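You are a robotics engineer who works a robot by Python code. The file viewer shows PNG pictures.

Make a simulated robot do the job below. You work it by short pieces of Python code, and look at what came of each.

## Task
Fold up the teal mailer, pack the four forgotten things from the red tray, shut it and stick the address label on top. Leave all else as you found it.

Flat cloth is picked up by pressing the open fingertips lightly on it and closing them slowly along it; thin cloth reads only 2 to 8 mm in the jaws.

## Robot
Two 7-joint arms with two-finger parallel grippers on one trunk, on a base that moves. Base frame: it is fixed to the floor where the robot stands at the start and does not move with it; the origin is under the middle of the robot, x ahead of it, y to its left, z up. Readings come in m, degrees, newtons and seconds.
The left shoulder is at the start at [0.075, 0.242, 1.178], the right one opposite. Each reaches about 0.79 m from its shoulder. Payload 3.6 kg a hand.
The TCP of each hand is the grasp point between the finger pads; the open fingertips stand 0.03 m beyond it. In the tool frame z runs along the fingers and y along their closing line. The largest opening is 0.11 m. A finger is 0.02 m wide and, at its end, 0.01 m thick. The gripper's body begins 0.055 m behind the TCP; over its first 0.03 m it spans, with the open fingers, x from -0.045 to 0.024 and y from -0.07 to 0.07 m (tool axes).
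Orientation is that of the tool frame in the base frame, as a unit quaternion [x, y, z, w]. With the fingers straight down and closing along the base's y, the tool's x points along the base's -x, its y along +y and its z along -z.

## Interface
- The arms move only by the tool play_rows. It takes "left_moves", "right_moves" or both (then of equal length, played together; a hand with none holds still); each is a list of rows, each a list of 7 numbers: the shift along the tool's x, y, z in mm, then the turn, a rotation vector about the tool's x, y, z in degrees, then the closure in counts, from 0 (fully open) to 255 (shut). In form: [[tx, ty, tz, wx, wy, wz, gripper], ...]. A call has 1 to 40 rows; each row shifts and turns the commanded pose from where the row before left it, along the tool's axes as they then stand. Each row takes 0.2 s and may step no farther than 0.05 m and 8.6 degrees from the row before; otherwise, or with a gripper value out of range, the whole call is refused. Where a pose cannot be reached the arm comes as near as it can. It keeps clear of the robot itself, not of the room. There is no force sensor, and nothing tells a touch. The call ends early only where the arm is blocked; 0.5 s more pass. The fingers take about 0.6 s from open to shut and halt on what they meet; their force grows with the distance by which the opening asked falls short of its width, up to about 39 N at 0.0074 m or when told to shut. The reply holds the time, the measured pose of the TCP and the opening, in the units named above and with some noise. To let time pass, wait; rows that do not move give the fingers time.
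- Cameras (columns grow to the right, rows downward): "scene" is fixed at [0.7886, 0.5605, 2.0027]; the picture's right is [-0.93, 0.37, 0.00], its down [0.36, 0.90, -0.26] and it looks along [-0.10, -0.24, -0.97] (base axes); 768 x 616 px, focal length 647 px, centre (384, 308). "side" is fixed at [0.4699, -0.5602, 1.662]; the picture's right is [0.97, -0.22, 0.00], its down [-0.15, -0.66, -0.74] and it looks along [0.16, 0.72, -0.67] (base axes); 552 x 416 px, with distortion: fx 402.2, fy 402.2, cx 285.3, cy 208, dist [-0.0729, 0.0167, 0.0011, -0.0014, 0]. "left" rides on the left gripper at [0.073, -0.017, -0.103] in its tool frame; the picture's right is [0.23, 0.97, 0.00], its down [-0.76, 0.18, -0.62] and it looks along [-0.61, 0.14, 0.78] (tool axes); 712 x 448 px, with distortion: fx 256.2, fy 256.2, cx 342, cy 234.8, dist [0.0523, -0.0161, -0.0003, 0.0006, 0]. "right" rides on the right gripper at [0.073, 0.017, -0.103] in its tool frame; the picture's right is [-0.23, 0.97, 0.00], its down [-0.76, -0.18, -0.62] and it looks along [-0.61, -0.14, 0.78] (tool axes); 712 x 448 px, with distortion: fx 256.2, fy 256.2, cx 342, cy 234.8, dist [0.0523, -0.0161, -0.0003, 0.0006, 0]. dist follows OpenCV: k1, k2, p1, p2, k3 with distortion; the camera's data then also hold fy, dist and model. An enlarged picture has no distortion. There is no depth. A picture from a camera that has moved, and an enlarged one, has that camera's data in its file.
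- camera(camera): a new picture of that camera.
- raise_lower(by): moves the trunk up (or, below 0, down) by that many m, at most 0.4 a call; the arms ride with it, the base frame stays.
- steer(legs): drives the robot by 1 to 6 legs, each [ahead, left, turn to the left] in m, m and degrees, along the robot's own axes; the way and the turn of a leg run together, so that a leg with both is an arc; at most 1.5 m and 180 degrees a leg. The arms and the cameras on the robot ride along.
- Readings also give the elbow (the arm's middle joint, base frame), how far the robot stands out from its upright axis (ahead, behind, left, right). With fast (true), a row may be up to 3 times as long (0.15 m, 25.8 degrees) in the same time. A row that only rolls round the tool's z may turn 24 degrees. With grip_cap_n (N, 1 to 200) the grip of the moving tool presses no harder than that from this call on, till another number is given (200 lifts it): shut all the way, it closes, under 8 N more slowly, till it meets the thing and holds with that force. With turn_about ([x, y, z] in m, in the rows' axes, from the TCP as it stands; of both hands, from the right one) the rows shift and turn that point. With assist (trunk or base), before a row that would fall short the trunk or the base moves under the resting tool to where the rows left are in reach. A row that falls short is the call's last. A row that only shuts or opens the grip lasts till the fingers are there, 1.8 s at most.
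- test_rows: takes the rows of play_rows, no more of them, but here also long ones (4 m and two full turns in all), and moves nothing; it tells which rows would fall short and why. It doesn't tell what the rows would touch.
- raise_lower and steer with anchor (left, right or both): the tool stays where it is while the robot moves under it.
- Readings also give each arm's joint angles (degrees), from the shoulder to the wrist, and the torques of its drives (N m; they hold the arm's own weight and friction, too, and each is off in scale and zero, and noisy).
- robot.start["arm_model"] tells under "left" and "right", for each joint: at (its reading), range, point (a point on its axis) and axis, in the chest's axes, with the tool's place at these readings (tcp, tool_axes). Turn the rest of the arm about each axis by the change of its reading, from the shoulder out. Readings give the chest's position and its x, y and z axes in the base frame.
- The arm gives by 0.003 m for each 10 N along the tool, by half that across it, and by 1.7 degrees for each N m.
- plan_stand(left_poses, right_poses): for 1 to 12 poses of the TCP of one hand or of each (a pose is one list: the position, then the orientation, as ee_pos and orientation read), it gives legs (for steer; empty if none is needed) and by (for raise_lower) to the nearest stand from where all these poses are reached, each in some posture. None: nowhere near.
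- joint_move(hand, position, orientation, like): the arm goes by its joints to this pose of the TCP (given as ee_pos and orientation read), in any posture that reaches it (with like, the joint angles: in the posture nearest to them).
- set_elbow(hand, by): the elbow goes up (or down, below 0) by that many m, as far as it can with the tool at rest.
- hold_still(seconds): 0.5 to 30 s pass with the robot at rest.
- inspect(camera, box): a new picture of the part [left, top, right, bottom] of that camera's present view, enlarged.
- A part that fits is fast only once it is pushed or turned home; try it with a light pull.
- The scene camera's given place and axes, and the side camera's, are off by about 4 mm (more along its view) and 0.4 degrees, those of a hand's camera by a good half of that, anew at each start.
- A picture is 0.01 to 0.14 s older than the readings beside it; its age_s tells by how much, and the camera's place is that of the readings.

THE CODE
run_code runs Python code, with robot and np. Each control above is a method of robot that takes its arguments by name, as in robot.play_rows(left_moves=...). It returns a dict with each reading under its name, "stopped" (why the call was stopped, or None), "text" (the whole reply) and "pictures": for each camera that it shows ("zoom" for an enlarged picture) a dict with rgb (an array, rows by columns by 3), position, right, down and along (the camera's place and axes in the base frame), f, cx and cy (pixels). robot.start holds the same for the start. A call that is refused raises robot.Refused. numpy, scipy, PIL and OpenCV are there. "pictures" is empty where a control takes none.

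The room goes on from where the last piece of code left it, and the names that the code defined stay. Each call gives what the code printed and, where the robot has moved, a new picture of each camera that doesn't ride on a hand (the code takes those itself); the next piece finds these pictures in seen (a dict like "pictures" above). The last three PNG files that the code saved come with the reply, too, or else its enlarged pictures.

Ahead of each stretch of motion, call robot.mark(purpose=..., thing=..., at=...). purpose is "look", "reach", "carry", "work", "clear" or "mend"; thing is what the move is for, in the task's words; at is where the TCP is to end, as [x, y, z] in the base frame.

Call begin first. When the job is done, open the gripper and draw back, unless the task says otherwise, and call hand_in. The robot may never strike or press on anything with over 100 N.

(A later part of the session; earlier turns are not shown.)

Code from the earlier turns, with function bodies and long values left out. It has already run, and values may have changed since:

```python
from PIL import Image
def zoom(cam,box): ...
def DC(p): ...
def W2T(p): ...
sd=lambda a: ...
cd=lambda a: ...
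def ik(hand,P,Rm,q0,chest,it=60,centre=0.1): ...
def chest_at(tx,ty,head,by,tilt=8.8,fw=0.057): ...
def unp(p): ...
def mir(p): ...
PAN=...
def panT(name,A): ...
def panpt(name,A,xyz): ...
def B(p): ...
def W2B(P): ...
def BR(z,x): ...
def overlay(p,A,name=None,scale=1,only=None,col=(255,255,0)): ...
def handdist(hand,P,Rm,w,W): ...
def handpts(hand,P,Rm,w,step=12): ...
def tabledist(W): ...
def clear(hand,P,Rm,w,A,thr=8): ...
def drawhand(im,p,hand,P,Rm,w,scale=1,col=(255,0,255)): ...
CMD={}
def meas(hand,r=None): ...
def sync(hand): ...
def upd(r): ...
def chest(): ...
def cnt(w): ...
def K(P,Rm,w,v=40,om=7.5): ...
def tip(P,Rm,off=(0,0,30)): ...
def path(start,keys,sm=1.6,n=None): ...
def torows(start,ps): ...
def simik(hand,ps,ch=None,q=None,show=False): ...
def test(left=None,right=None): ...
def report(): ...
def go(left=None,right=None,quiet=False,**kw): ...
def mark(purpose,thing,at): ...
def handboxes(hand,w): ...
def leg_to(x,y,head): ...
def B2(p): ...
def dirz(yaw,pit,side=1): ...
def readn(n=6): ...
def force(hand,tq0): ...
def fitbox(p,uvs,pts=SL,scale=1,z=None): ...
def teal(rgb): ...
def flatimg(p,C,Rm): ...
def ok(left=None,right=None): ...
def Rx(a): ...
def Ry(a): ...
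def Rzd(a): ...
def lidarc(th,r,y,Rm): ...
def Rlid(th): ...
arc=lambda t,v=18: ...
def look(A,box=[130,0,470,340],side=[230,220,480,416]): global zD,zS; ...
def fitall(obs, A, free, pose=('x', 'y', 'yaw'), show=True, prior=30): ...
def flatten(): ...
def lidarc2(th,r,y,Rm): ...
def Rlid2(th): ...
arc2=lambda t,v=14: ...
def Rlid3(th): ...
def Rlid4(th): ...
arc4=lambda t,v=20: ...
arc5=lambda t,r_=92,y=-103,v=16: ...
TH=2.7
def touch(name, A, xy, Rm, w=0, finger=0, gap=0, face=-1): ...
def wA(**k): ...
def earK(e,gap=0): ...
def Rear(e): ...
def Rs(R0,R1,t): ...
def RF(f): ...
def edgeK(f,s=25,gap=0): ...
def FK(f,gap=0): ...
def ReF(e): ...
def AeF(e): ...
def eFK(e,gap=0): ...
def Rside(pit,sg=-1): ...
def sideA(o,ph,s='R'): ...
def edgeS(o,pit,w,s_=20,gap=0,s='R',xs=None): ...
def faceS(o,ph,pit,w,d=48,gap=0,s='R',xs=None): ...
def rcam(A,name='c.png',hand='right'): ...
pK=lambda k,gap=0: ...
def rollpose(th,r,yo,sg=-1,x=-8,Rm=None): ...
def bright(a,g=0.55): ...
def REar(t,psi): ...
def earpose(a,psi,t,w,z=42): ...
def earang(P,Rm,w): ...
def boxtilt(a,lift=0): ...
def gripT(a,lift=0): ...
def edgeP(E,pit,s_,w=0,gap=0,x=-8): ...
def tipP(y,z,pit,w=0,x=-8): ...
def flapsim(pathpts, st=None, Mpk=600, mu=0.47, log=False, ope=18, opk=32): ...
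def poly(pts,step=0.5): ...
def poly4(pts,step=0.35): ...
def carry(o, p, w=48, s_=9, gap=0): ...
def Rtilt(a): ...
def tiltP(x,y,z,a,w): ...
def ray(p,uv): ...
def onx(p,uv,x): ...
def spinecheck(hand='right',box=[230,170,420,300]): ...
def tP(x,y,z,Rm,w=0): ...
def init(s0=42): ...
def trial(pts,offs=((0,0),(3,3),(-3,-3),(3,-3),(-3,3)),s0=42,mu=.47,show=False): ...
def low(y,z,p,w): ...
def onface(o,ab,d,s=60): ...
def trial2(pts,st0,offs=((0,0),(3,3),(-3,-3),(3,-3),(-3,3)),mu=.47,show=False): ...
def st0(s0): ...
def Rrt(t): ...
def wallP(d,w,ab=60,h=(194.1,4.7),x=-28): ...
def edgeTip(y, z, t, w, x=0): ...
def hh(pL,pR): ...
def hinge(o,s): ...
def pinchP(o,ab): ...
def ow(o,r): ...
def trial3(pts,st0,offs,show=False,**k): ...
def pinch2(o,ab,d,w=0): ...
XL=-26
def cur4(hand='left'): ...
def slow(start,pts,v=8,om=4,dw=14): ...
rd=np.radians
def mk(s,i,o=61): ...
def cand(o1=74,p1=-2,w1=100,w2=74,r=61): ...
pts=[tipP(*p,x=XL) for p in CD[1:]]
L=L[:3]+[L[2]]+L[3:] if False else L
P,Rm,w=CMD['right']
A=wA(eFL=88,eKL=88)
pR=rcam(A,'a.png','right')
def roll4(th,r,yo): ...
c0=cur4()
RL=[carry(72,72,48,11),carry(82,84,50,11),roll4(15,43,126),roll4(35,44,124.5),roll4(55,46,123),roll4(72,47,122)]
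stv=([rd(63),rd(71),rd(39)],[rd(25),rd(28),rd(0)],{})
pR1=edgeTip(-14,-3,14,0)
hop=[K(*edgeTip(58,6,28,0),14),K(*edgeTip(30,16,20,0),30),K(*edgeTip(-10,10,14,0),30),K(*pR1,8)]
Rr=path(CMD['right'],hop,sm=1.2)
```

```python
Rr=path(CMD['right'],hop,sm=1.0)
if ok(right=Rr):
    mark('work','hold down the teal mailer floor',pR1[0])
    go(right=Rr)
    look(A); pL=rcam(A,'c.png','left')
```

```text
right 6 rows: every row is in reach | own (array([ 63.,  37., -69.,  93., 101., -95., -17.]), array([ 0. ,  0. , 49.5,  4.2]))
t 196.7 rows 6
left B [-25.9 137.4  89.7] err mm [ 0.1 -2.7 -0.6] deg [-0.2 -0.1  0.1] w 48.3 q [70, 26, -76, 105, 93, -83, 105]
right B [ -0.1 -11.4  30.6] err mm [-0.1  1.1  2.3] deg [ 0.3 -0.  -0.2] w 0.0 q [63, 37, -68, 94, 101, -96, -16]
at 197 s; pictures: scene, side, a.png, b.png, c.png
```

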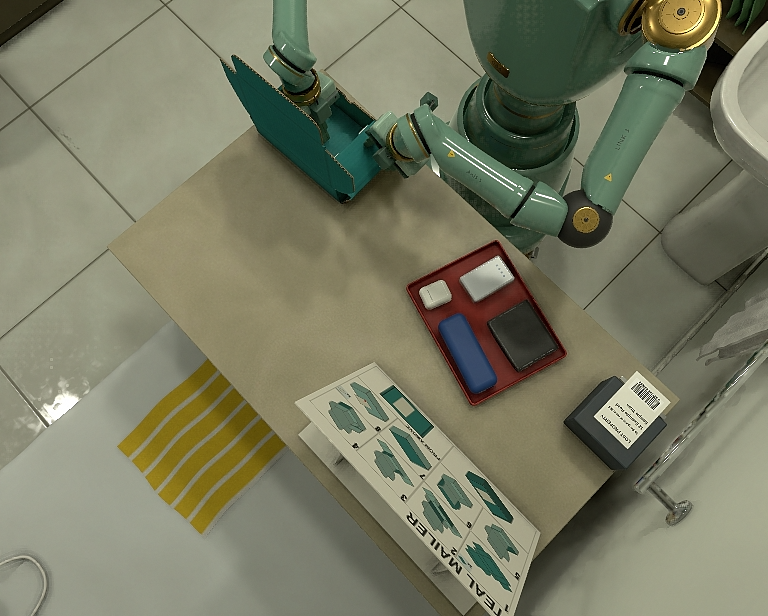

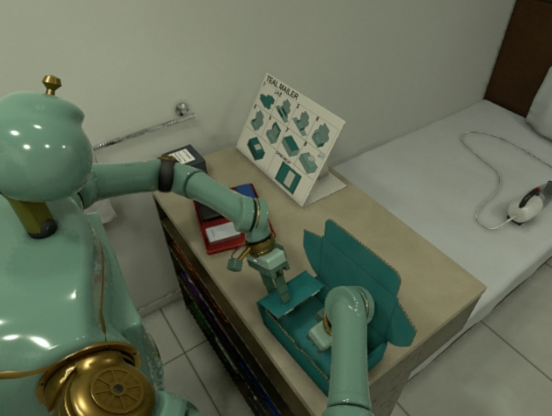

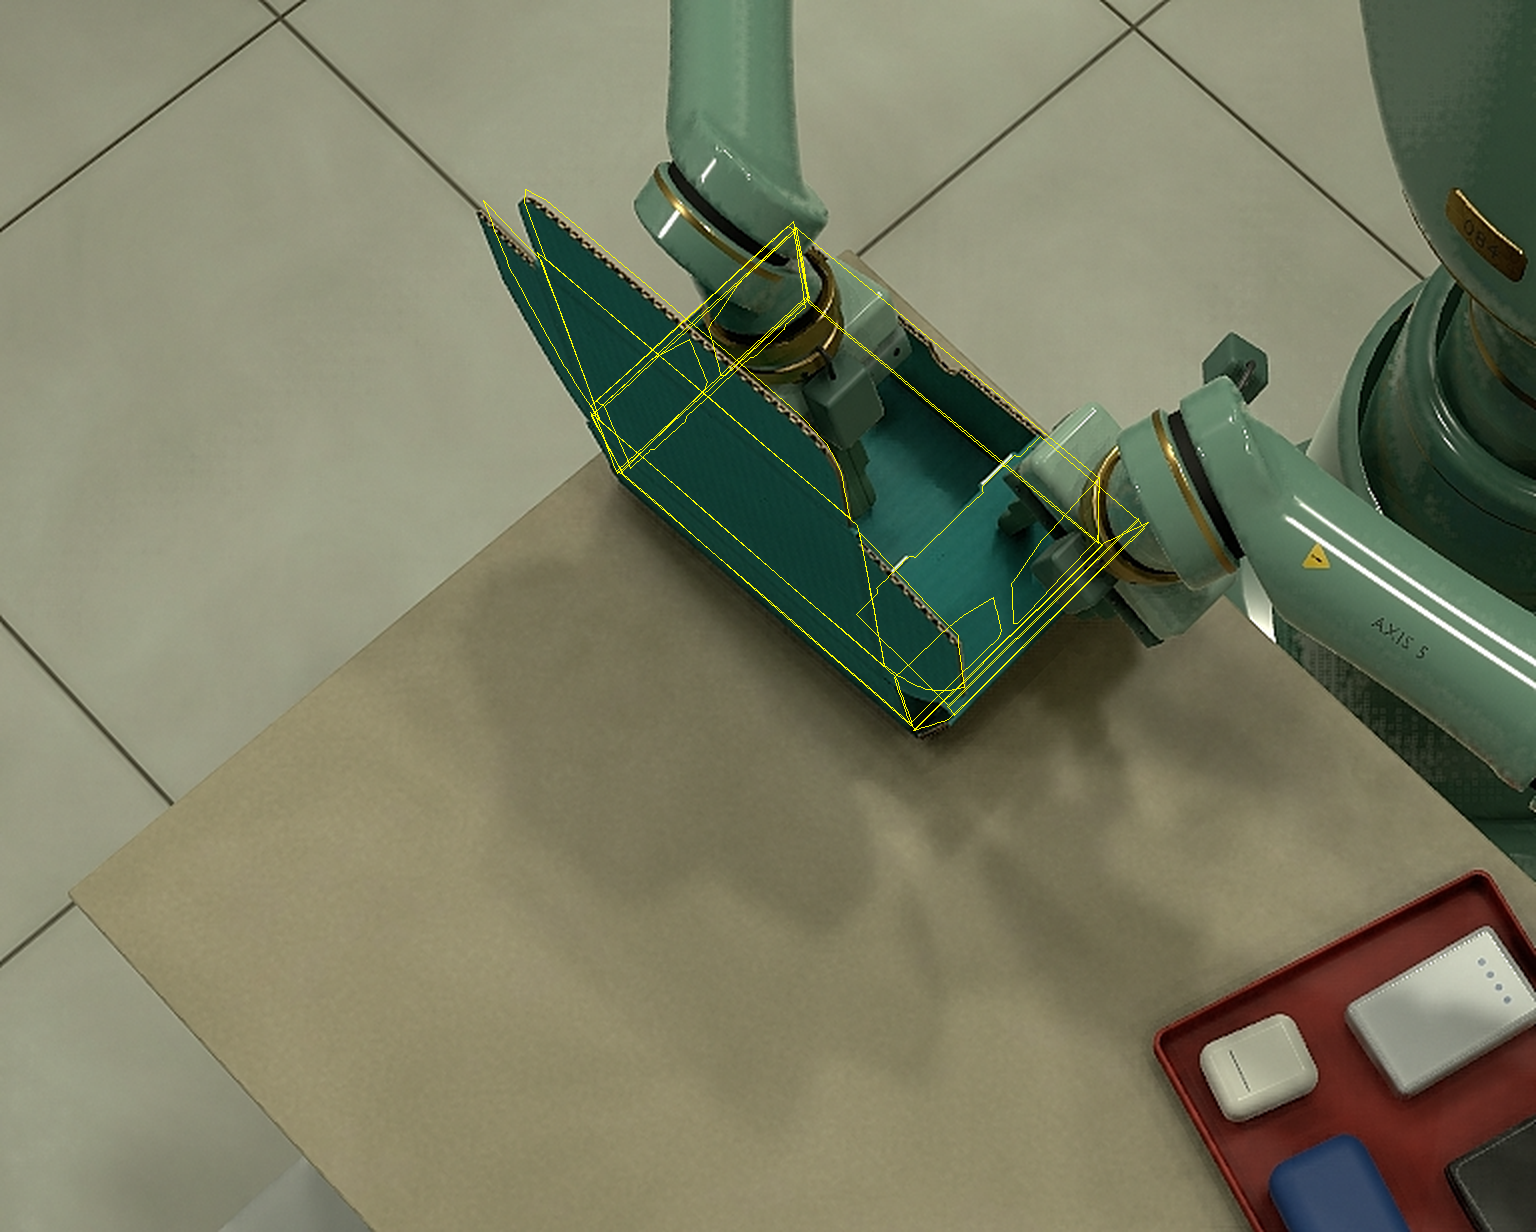

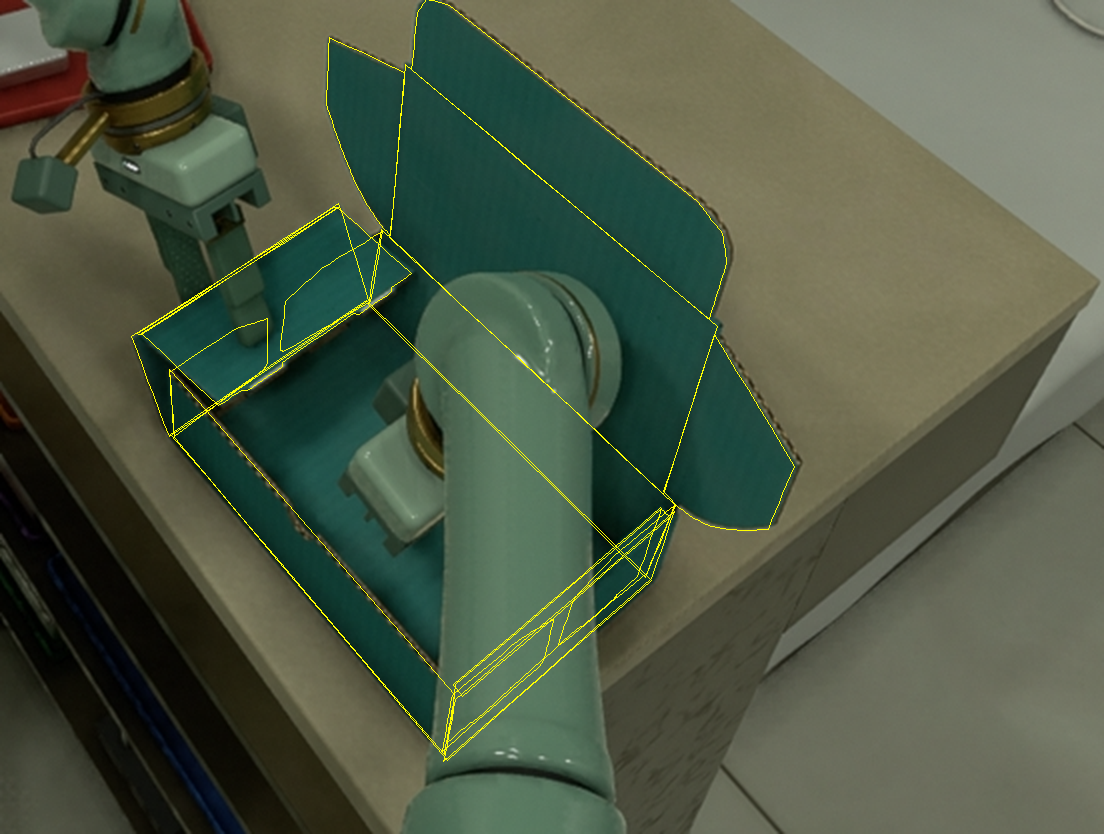

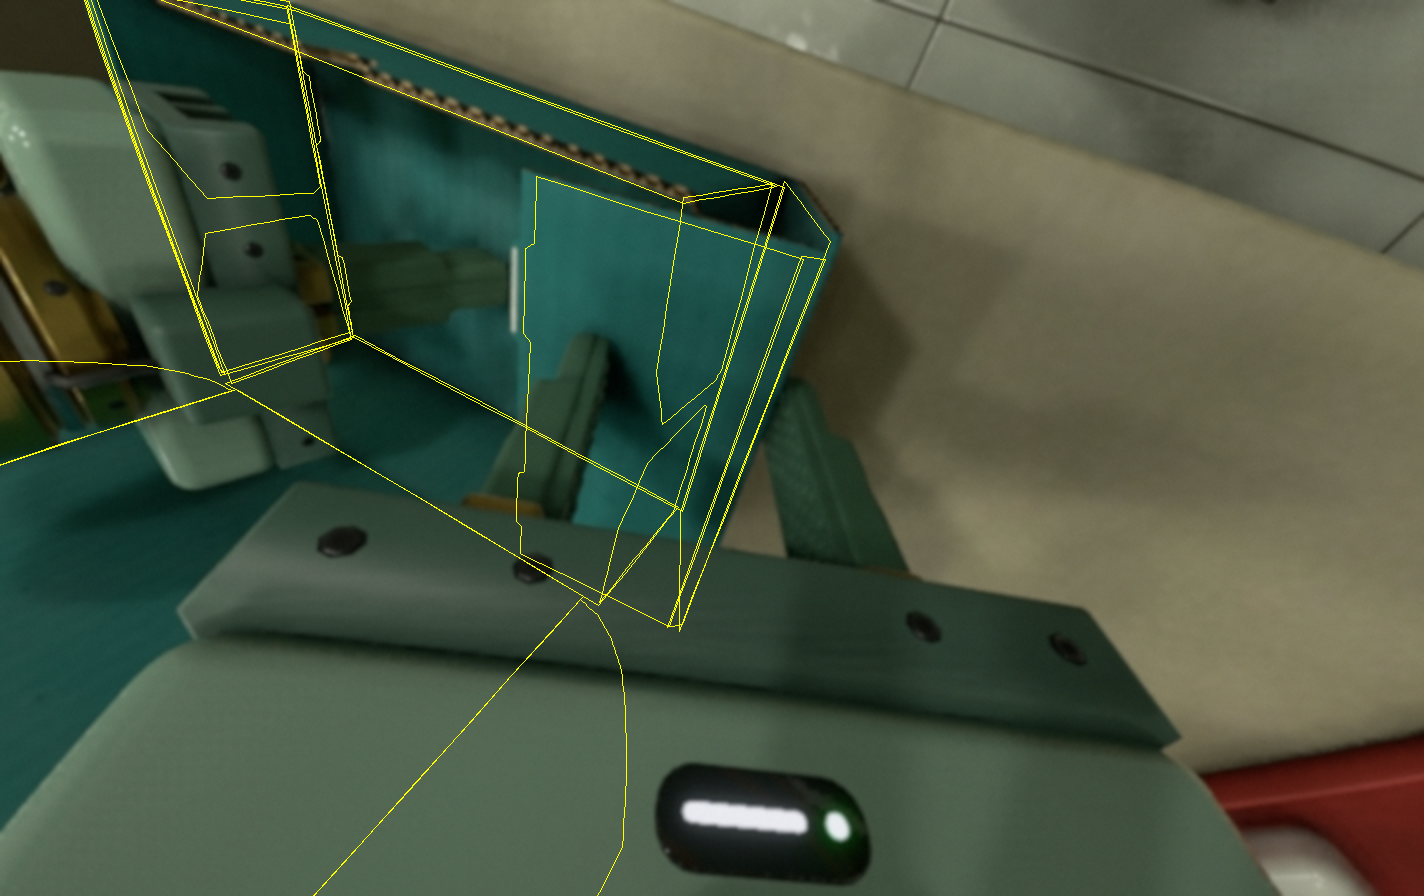

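```python
pts=[tipP(*p,x=XL) for p in RL[:5]]
L=path(CMD['left'],slow(CMD['left'],pts,8,4.5,10),sm=1.0)
if ok(left=L):
    mark('work','left side wall of the teal mailer',L[-1][0])
    go(left=L)
    A=wA(oL=87,sL=86,iL=58,eFL=90,eKL=90)
    look(A); pR=rcam(A,'c.png','right')
```

```text
left 11 rows: every row is in reach | own (array([  84.,    5.,  -93.,   85.,  107., -102.,  119.]), array([ 0. ,  0. , 27.5,  4.1]))
t 199.2 rows 11
left B [-26.5 100.5  65.2] err mm [-0.5 -2.5 -0.2] deg [-0.  -0.1  0.2] w 38.0 q [82, 5, -91, 84, 106, -104, 120]
right B [ -0.1 -12.1  31.8] err mm [-0.1  0.5  3.5] deg [ 0.3 -0.  -0.2] w 0.0 q [63, 37, -68, 94, 101, -96, -16]
at 199 s; pictures: scene, side, a.png, b.png, c.png
```

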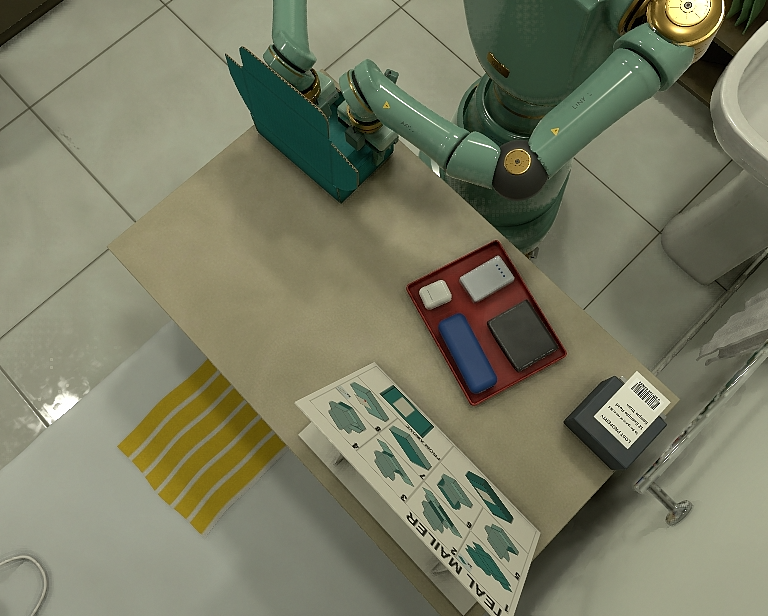

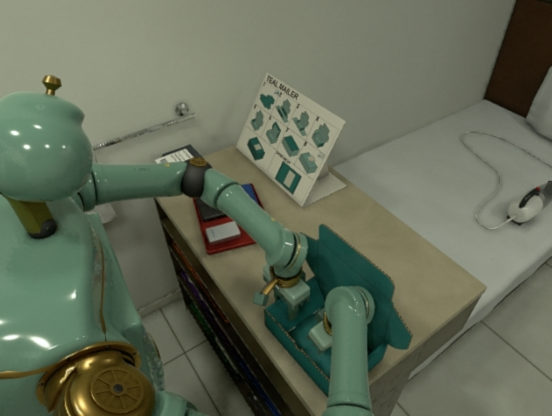

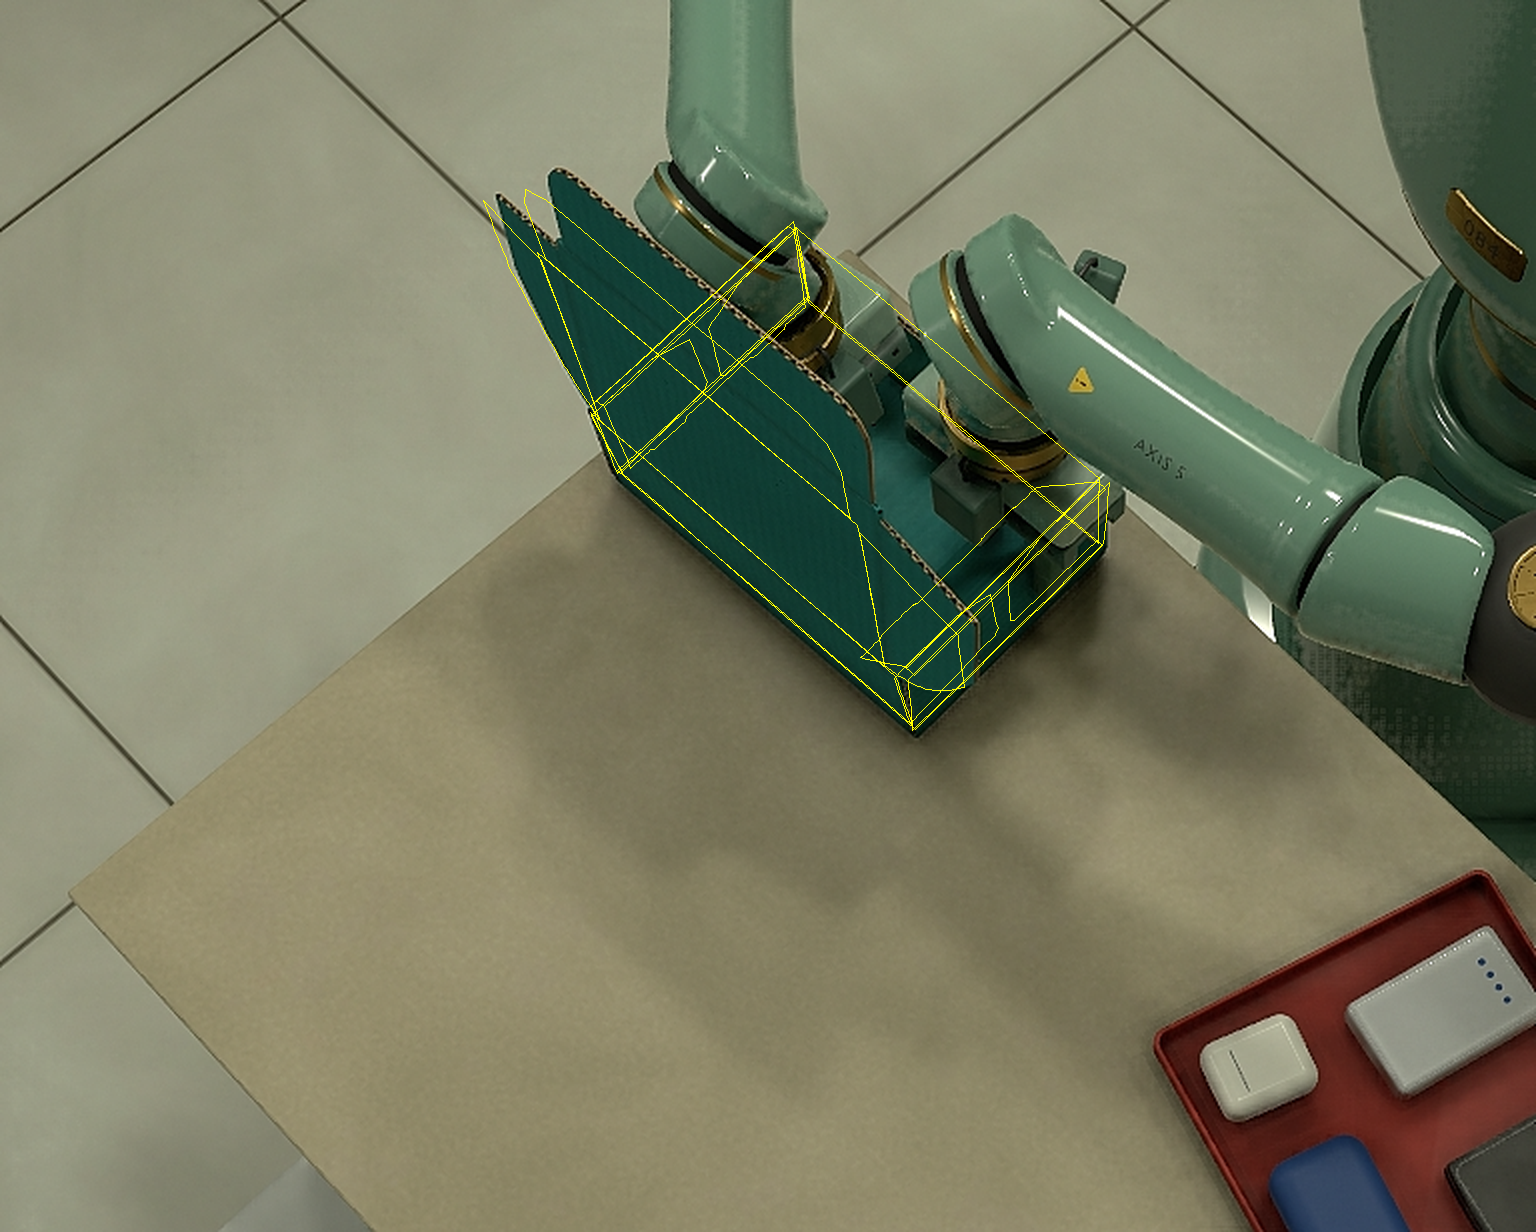

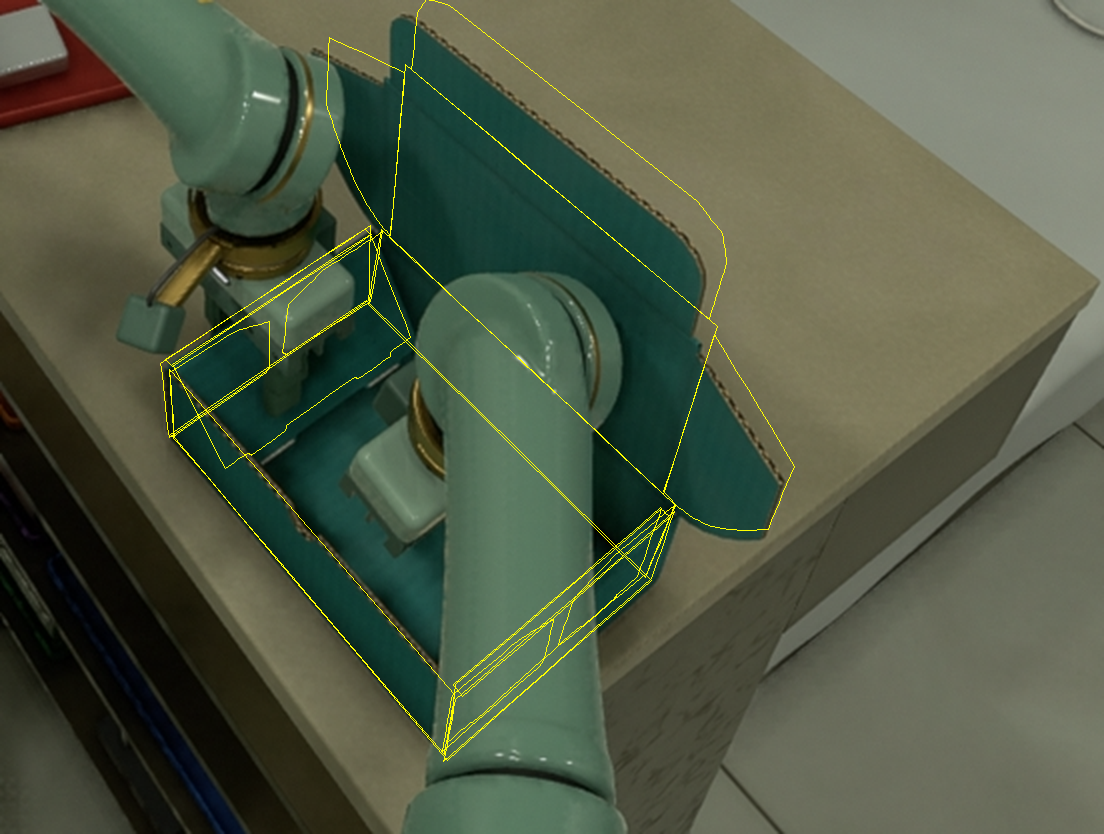

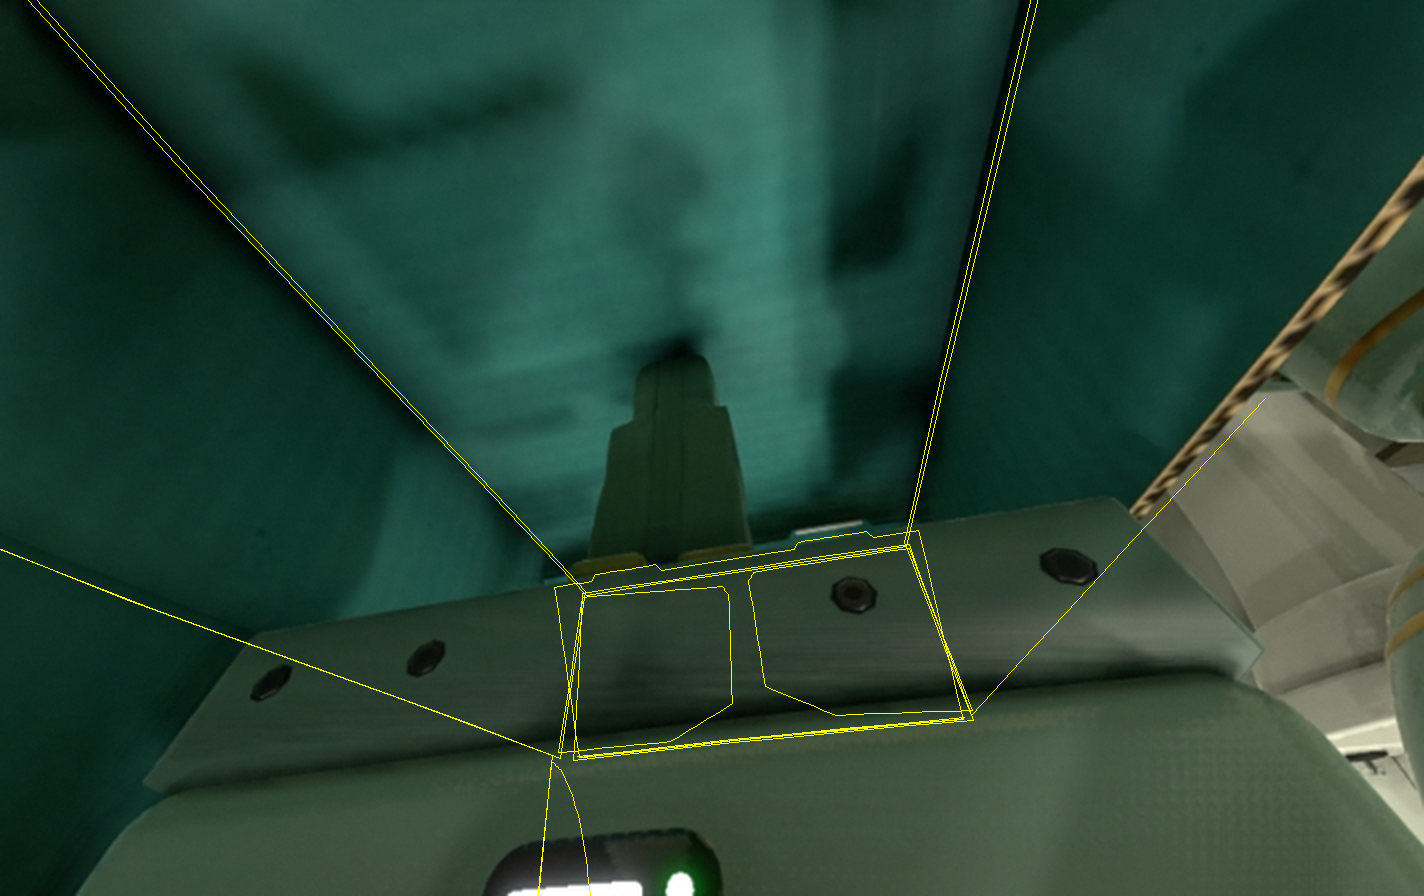

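```python
A=wA(K=90,oL=89,sL=85,iL=58)
pL=rcam(A,'c.png','left');Image.fromarray(bright(pL['rgb'],.5)).resize((1424,896),Image.LANCZOS).save('b.png')
z=DC(zoom('side',[245,270,345,350]));Image.fromarray(bright(z['rgb'],.5)).resize((z['rgb'].shape[1]*2,z['rgb'].shape[0]*2),Image.LANCZOS).save('a.png')
```

```text
at 199 s; pictures: c.png, b.png, a.png
```

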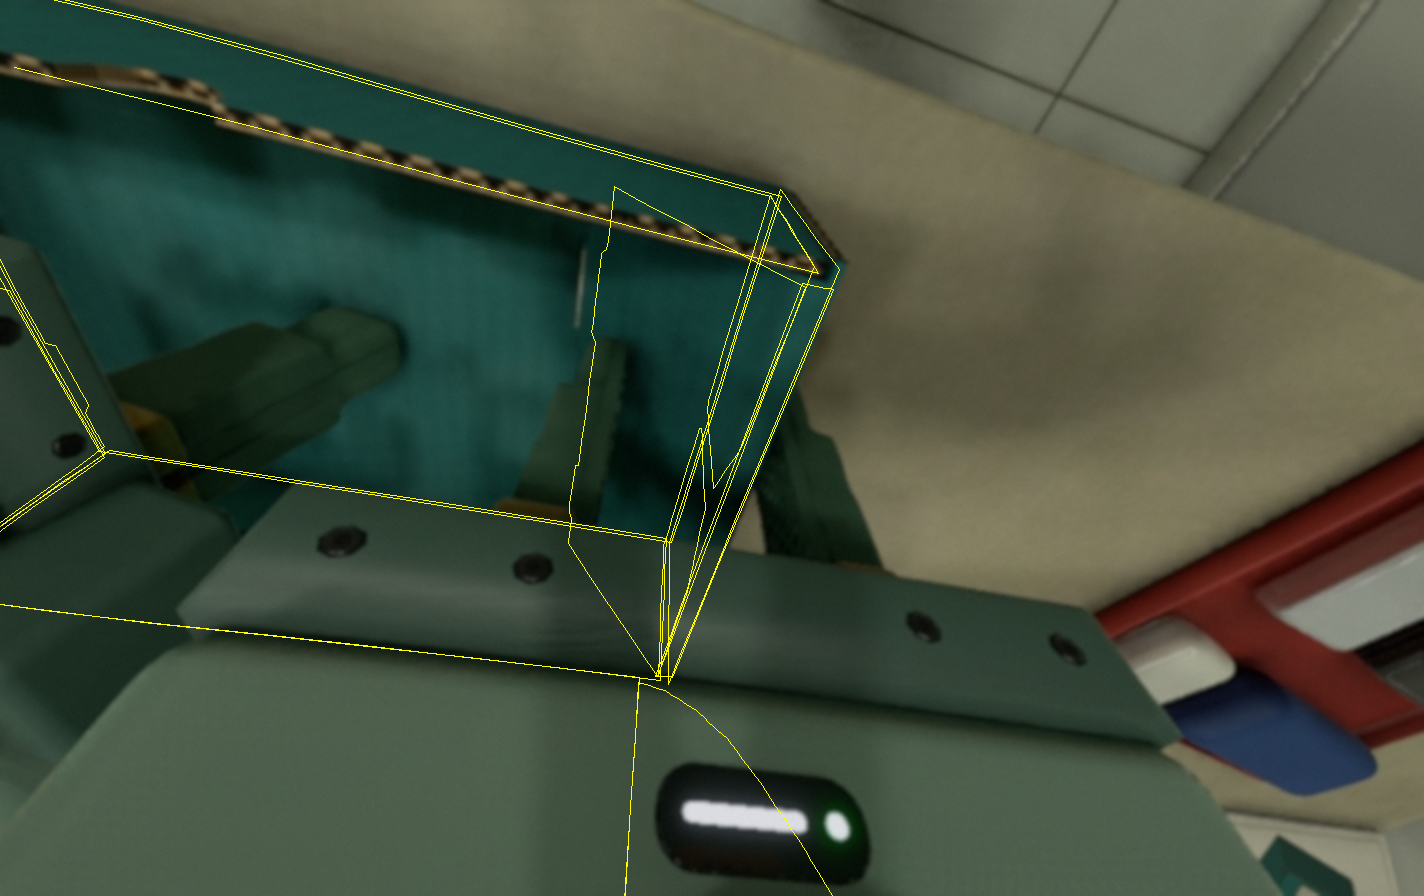

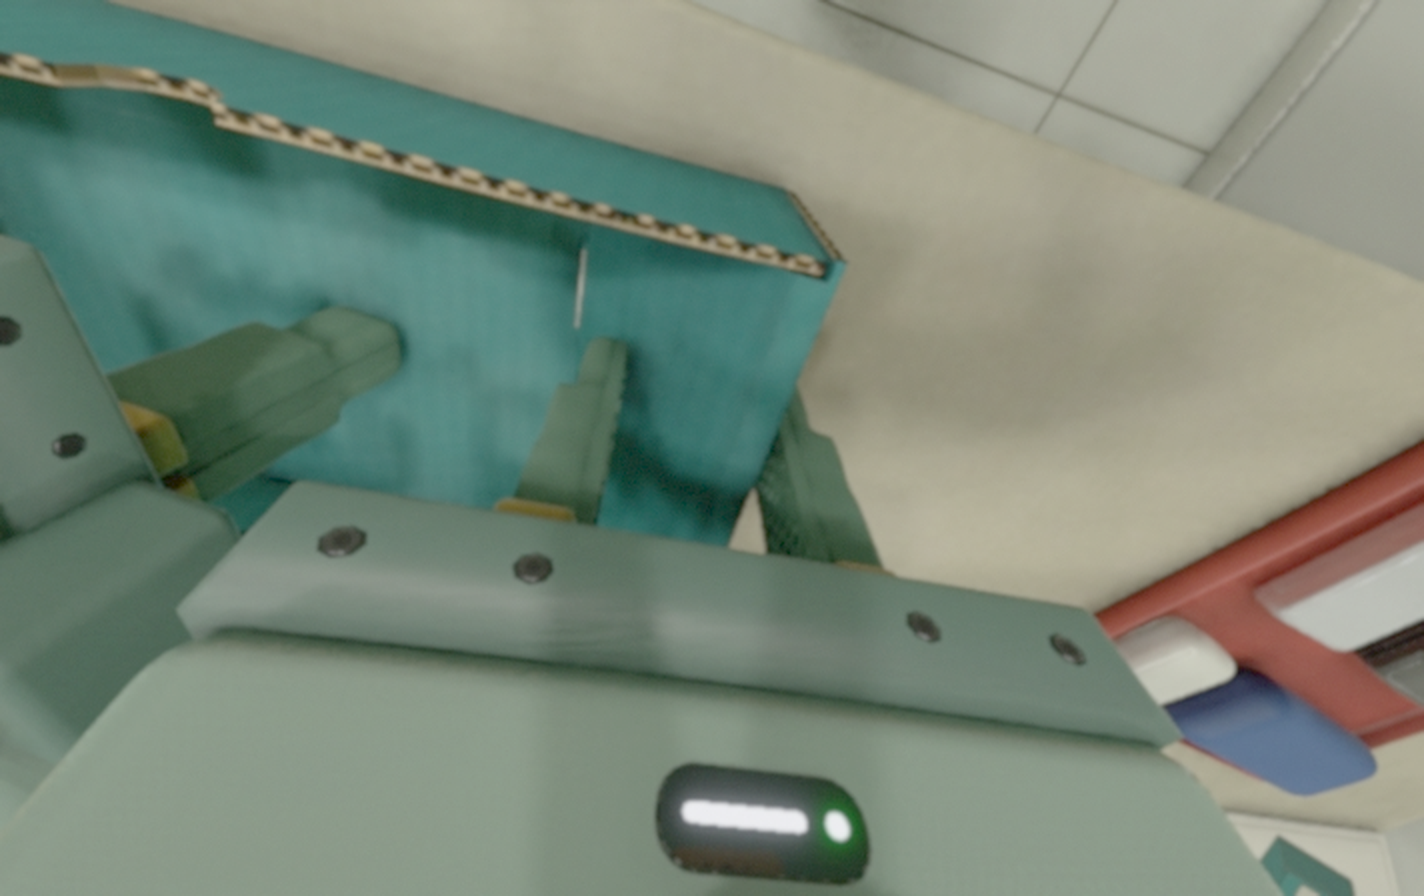

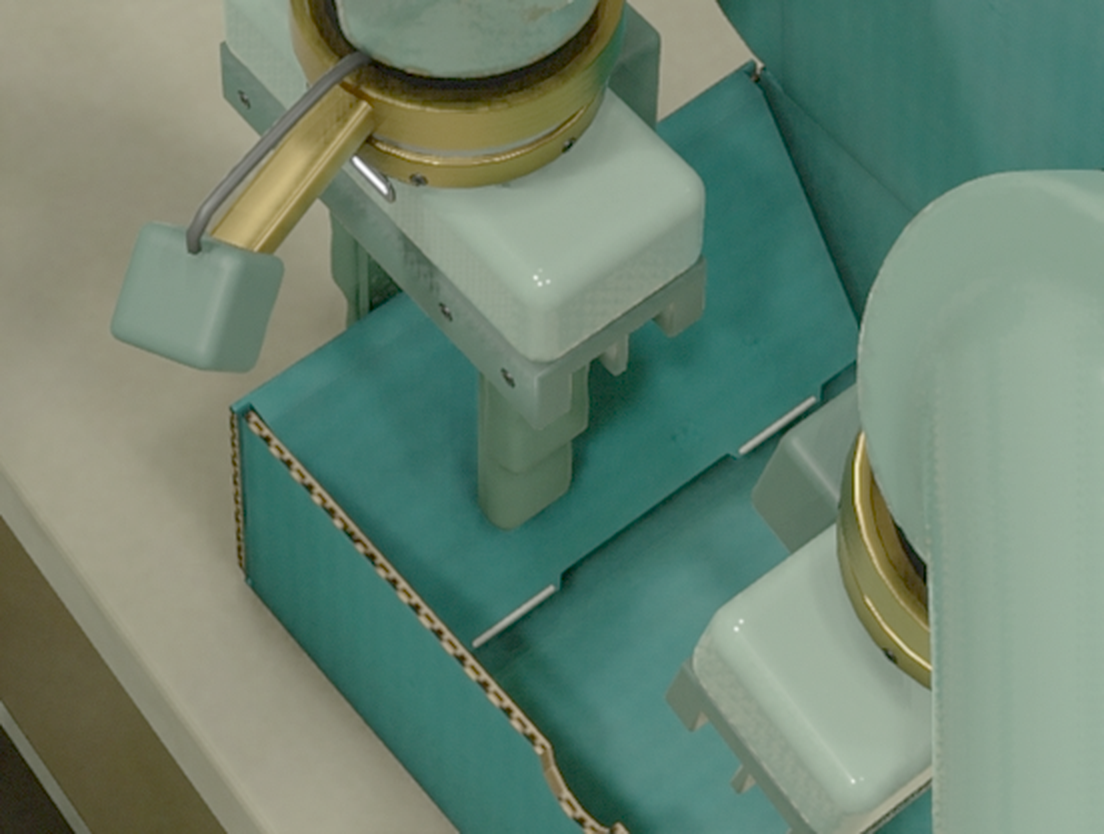

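```python
def tq(x,z,a,yi,yo): return tiltP(x,(yi+yo)/2,z,a,yo-yi)
pts=[tq(-20,26,10,91.4,122.5),tq(-12,21,21,101,122),tq(-4,19,32,108.5,122)]
L=path(CMD['left'],slow(CMD['left'],pts,7,4,8),sm=1.0)
L=[L[0]]*0+L
pR2=edgeTip(-14,-4.5,14,70)
Rr=[(pR2[0],pR2[1],40.),pR2,pR2]
L=[CMD['left']]*2+L
for p in L[2:]: print(W2B(p[0]).round(),round(p[2]),hh(p,pR2),clear('left',*p,wA(oL=90,sL=85,iL=95),6))
print(ok(left=L,right=Rr))
```

```text
[-26. 104.  63.] 38 27 ['oL/r+ 6', 'sL/r+ 5']
[-26. 105.  59.] 35 28 ['oL/r+ 5', 'sL/r+ 5']
[-25. 107.  56.] 31 29 ['oL/r+ 5', 'sL/r+ 5']
[-24. 109.  53.] 27 30 ['oL/r+ 5', 'sL/r+ 4']
[-23. 110.  51.] 24 31 ['oL/r+ 5', 'sL/r+ 4']
[-22. 112.  49.] 20 33 ['oL/r+ 5', 'sL/r+ 4']
[-21. 113.  47.] 18 34 ['oL/r+ 5', 'sL/r+ 4']
[-20. 115.  45.] 15 36 ['oL/r+ 5', 'sL/r+ 4', 'iL/r- 5']
[-20. 115.  44.] 14 37 ['eFL/f- 6', 'eKL/f- 6', 'oL/r+ 5', 'sL/r- 3', 'iL/r- 4']
left 11 rows: every row is in reach | own (array([  75.,    7.,  -97.,  100.,   71., -113.,  141.]), array([ 0. ,  0. , 28.2,  4.6]))
right 3 rows: every row is in reach | own (array([ 63.,  36., -69.,  93., 101., -96., -17.]), array([ 0. ,  0. , 50.5,  0.5]))
True
at 199 s; pictures: scene, side
```

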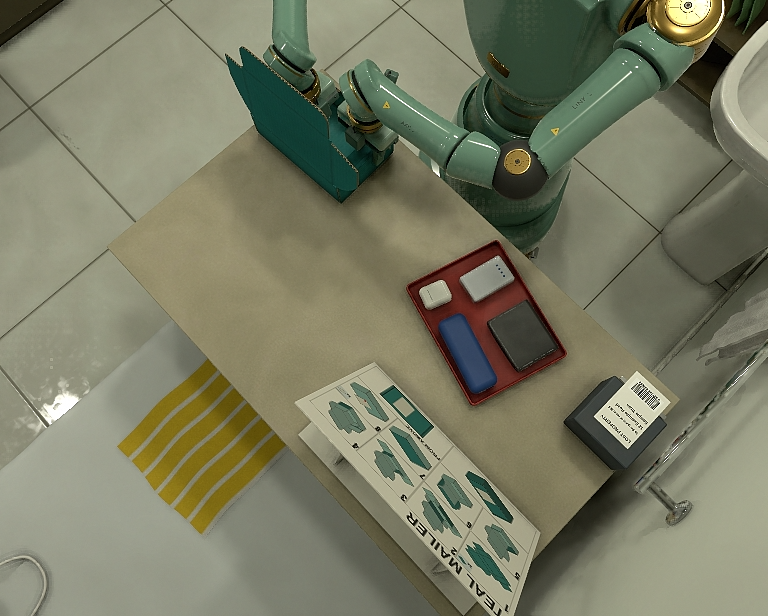

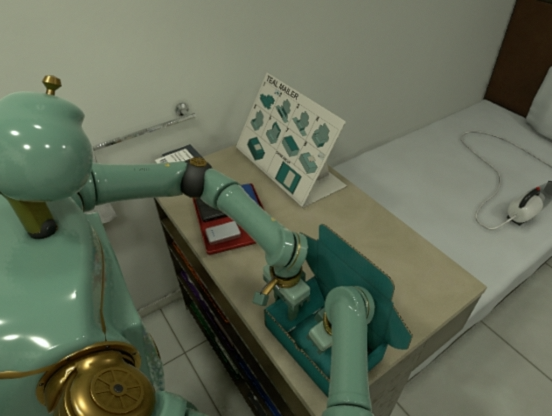

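```python
pts=[tq(-20,26,10,92.4,123.5),tq(-12,21,21,102,123.5),tq(-4,19,32,109.5,123.5)]
L=[CMD['left']]*2+path(CMD['left'],slow(CMD['left'],pts,7,4,8),sm=1.0)
if ok(left=L,right=Rr):
    mark('work','left inner wall of the teal mailer',L[-1][0])
    go(left=L+[L[-1]],right=Rr)
    A=wA(oL=90,sL=80,iL=98)
    look(A); pL=rcam(A,'c.png','left')
```

```text
left 11 rows: every row is in reach | own (array([  75.,    7.,  -97.,  101.,   71., -113.,  141.]), array([ 0. ,  0. , 28.2,  4.6]))
right 3 rows: every row is in reach | own (array([ 63.,  36., -69.,  93., 101., -96., -17.]), array([ 0. ,  0. , 50.5,  0.5]))
t 202.1 rows 12
left B [-24.9 113.1  47.3] err mm [-5.  -3.4  2.9] deg [-0.9  0.1 -0.5] w 15.5 q [80, 6, -103, 101, 72, -107, 143]
right B [ -1.4 -13.9  31.9] err mm [-1.4 -1.3  5.1] deg [ 0.1 -0.2 -0.1] w 68.8 q [63, 36, -68, 94, 101, -96, -17]
at 202 s; pictures: scene, side, a.png, b.png, c.png
```

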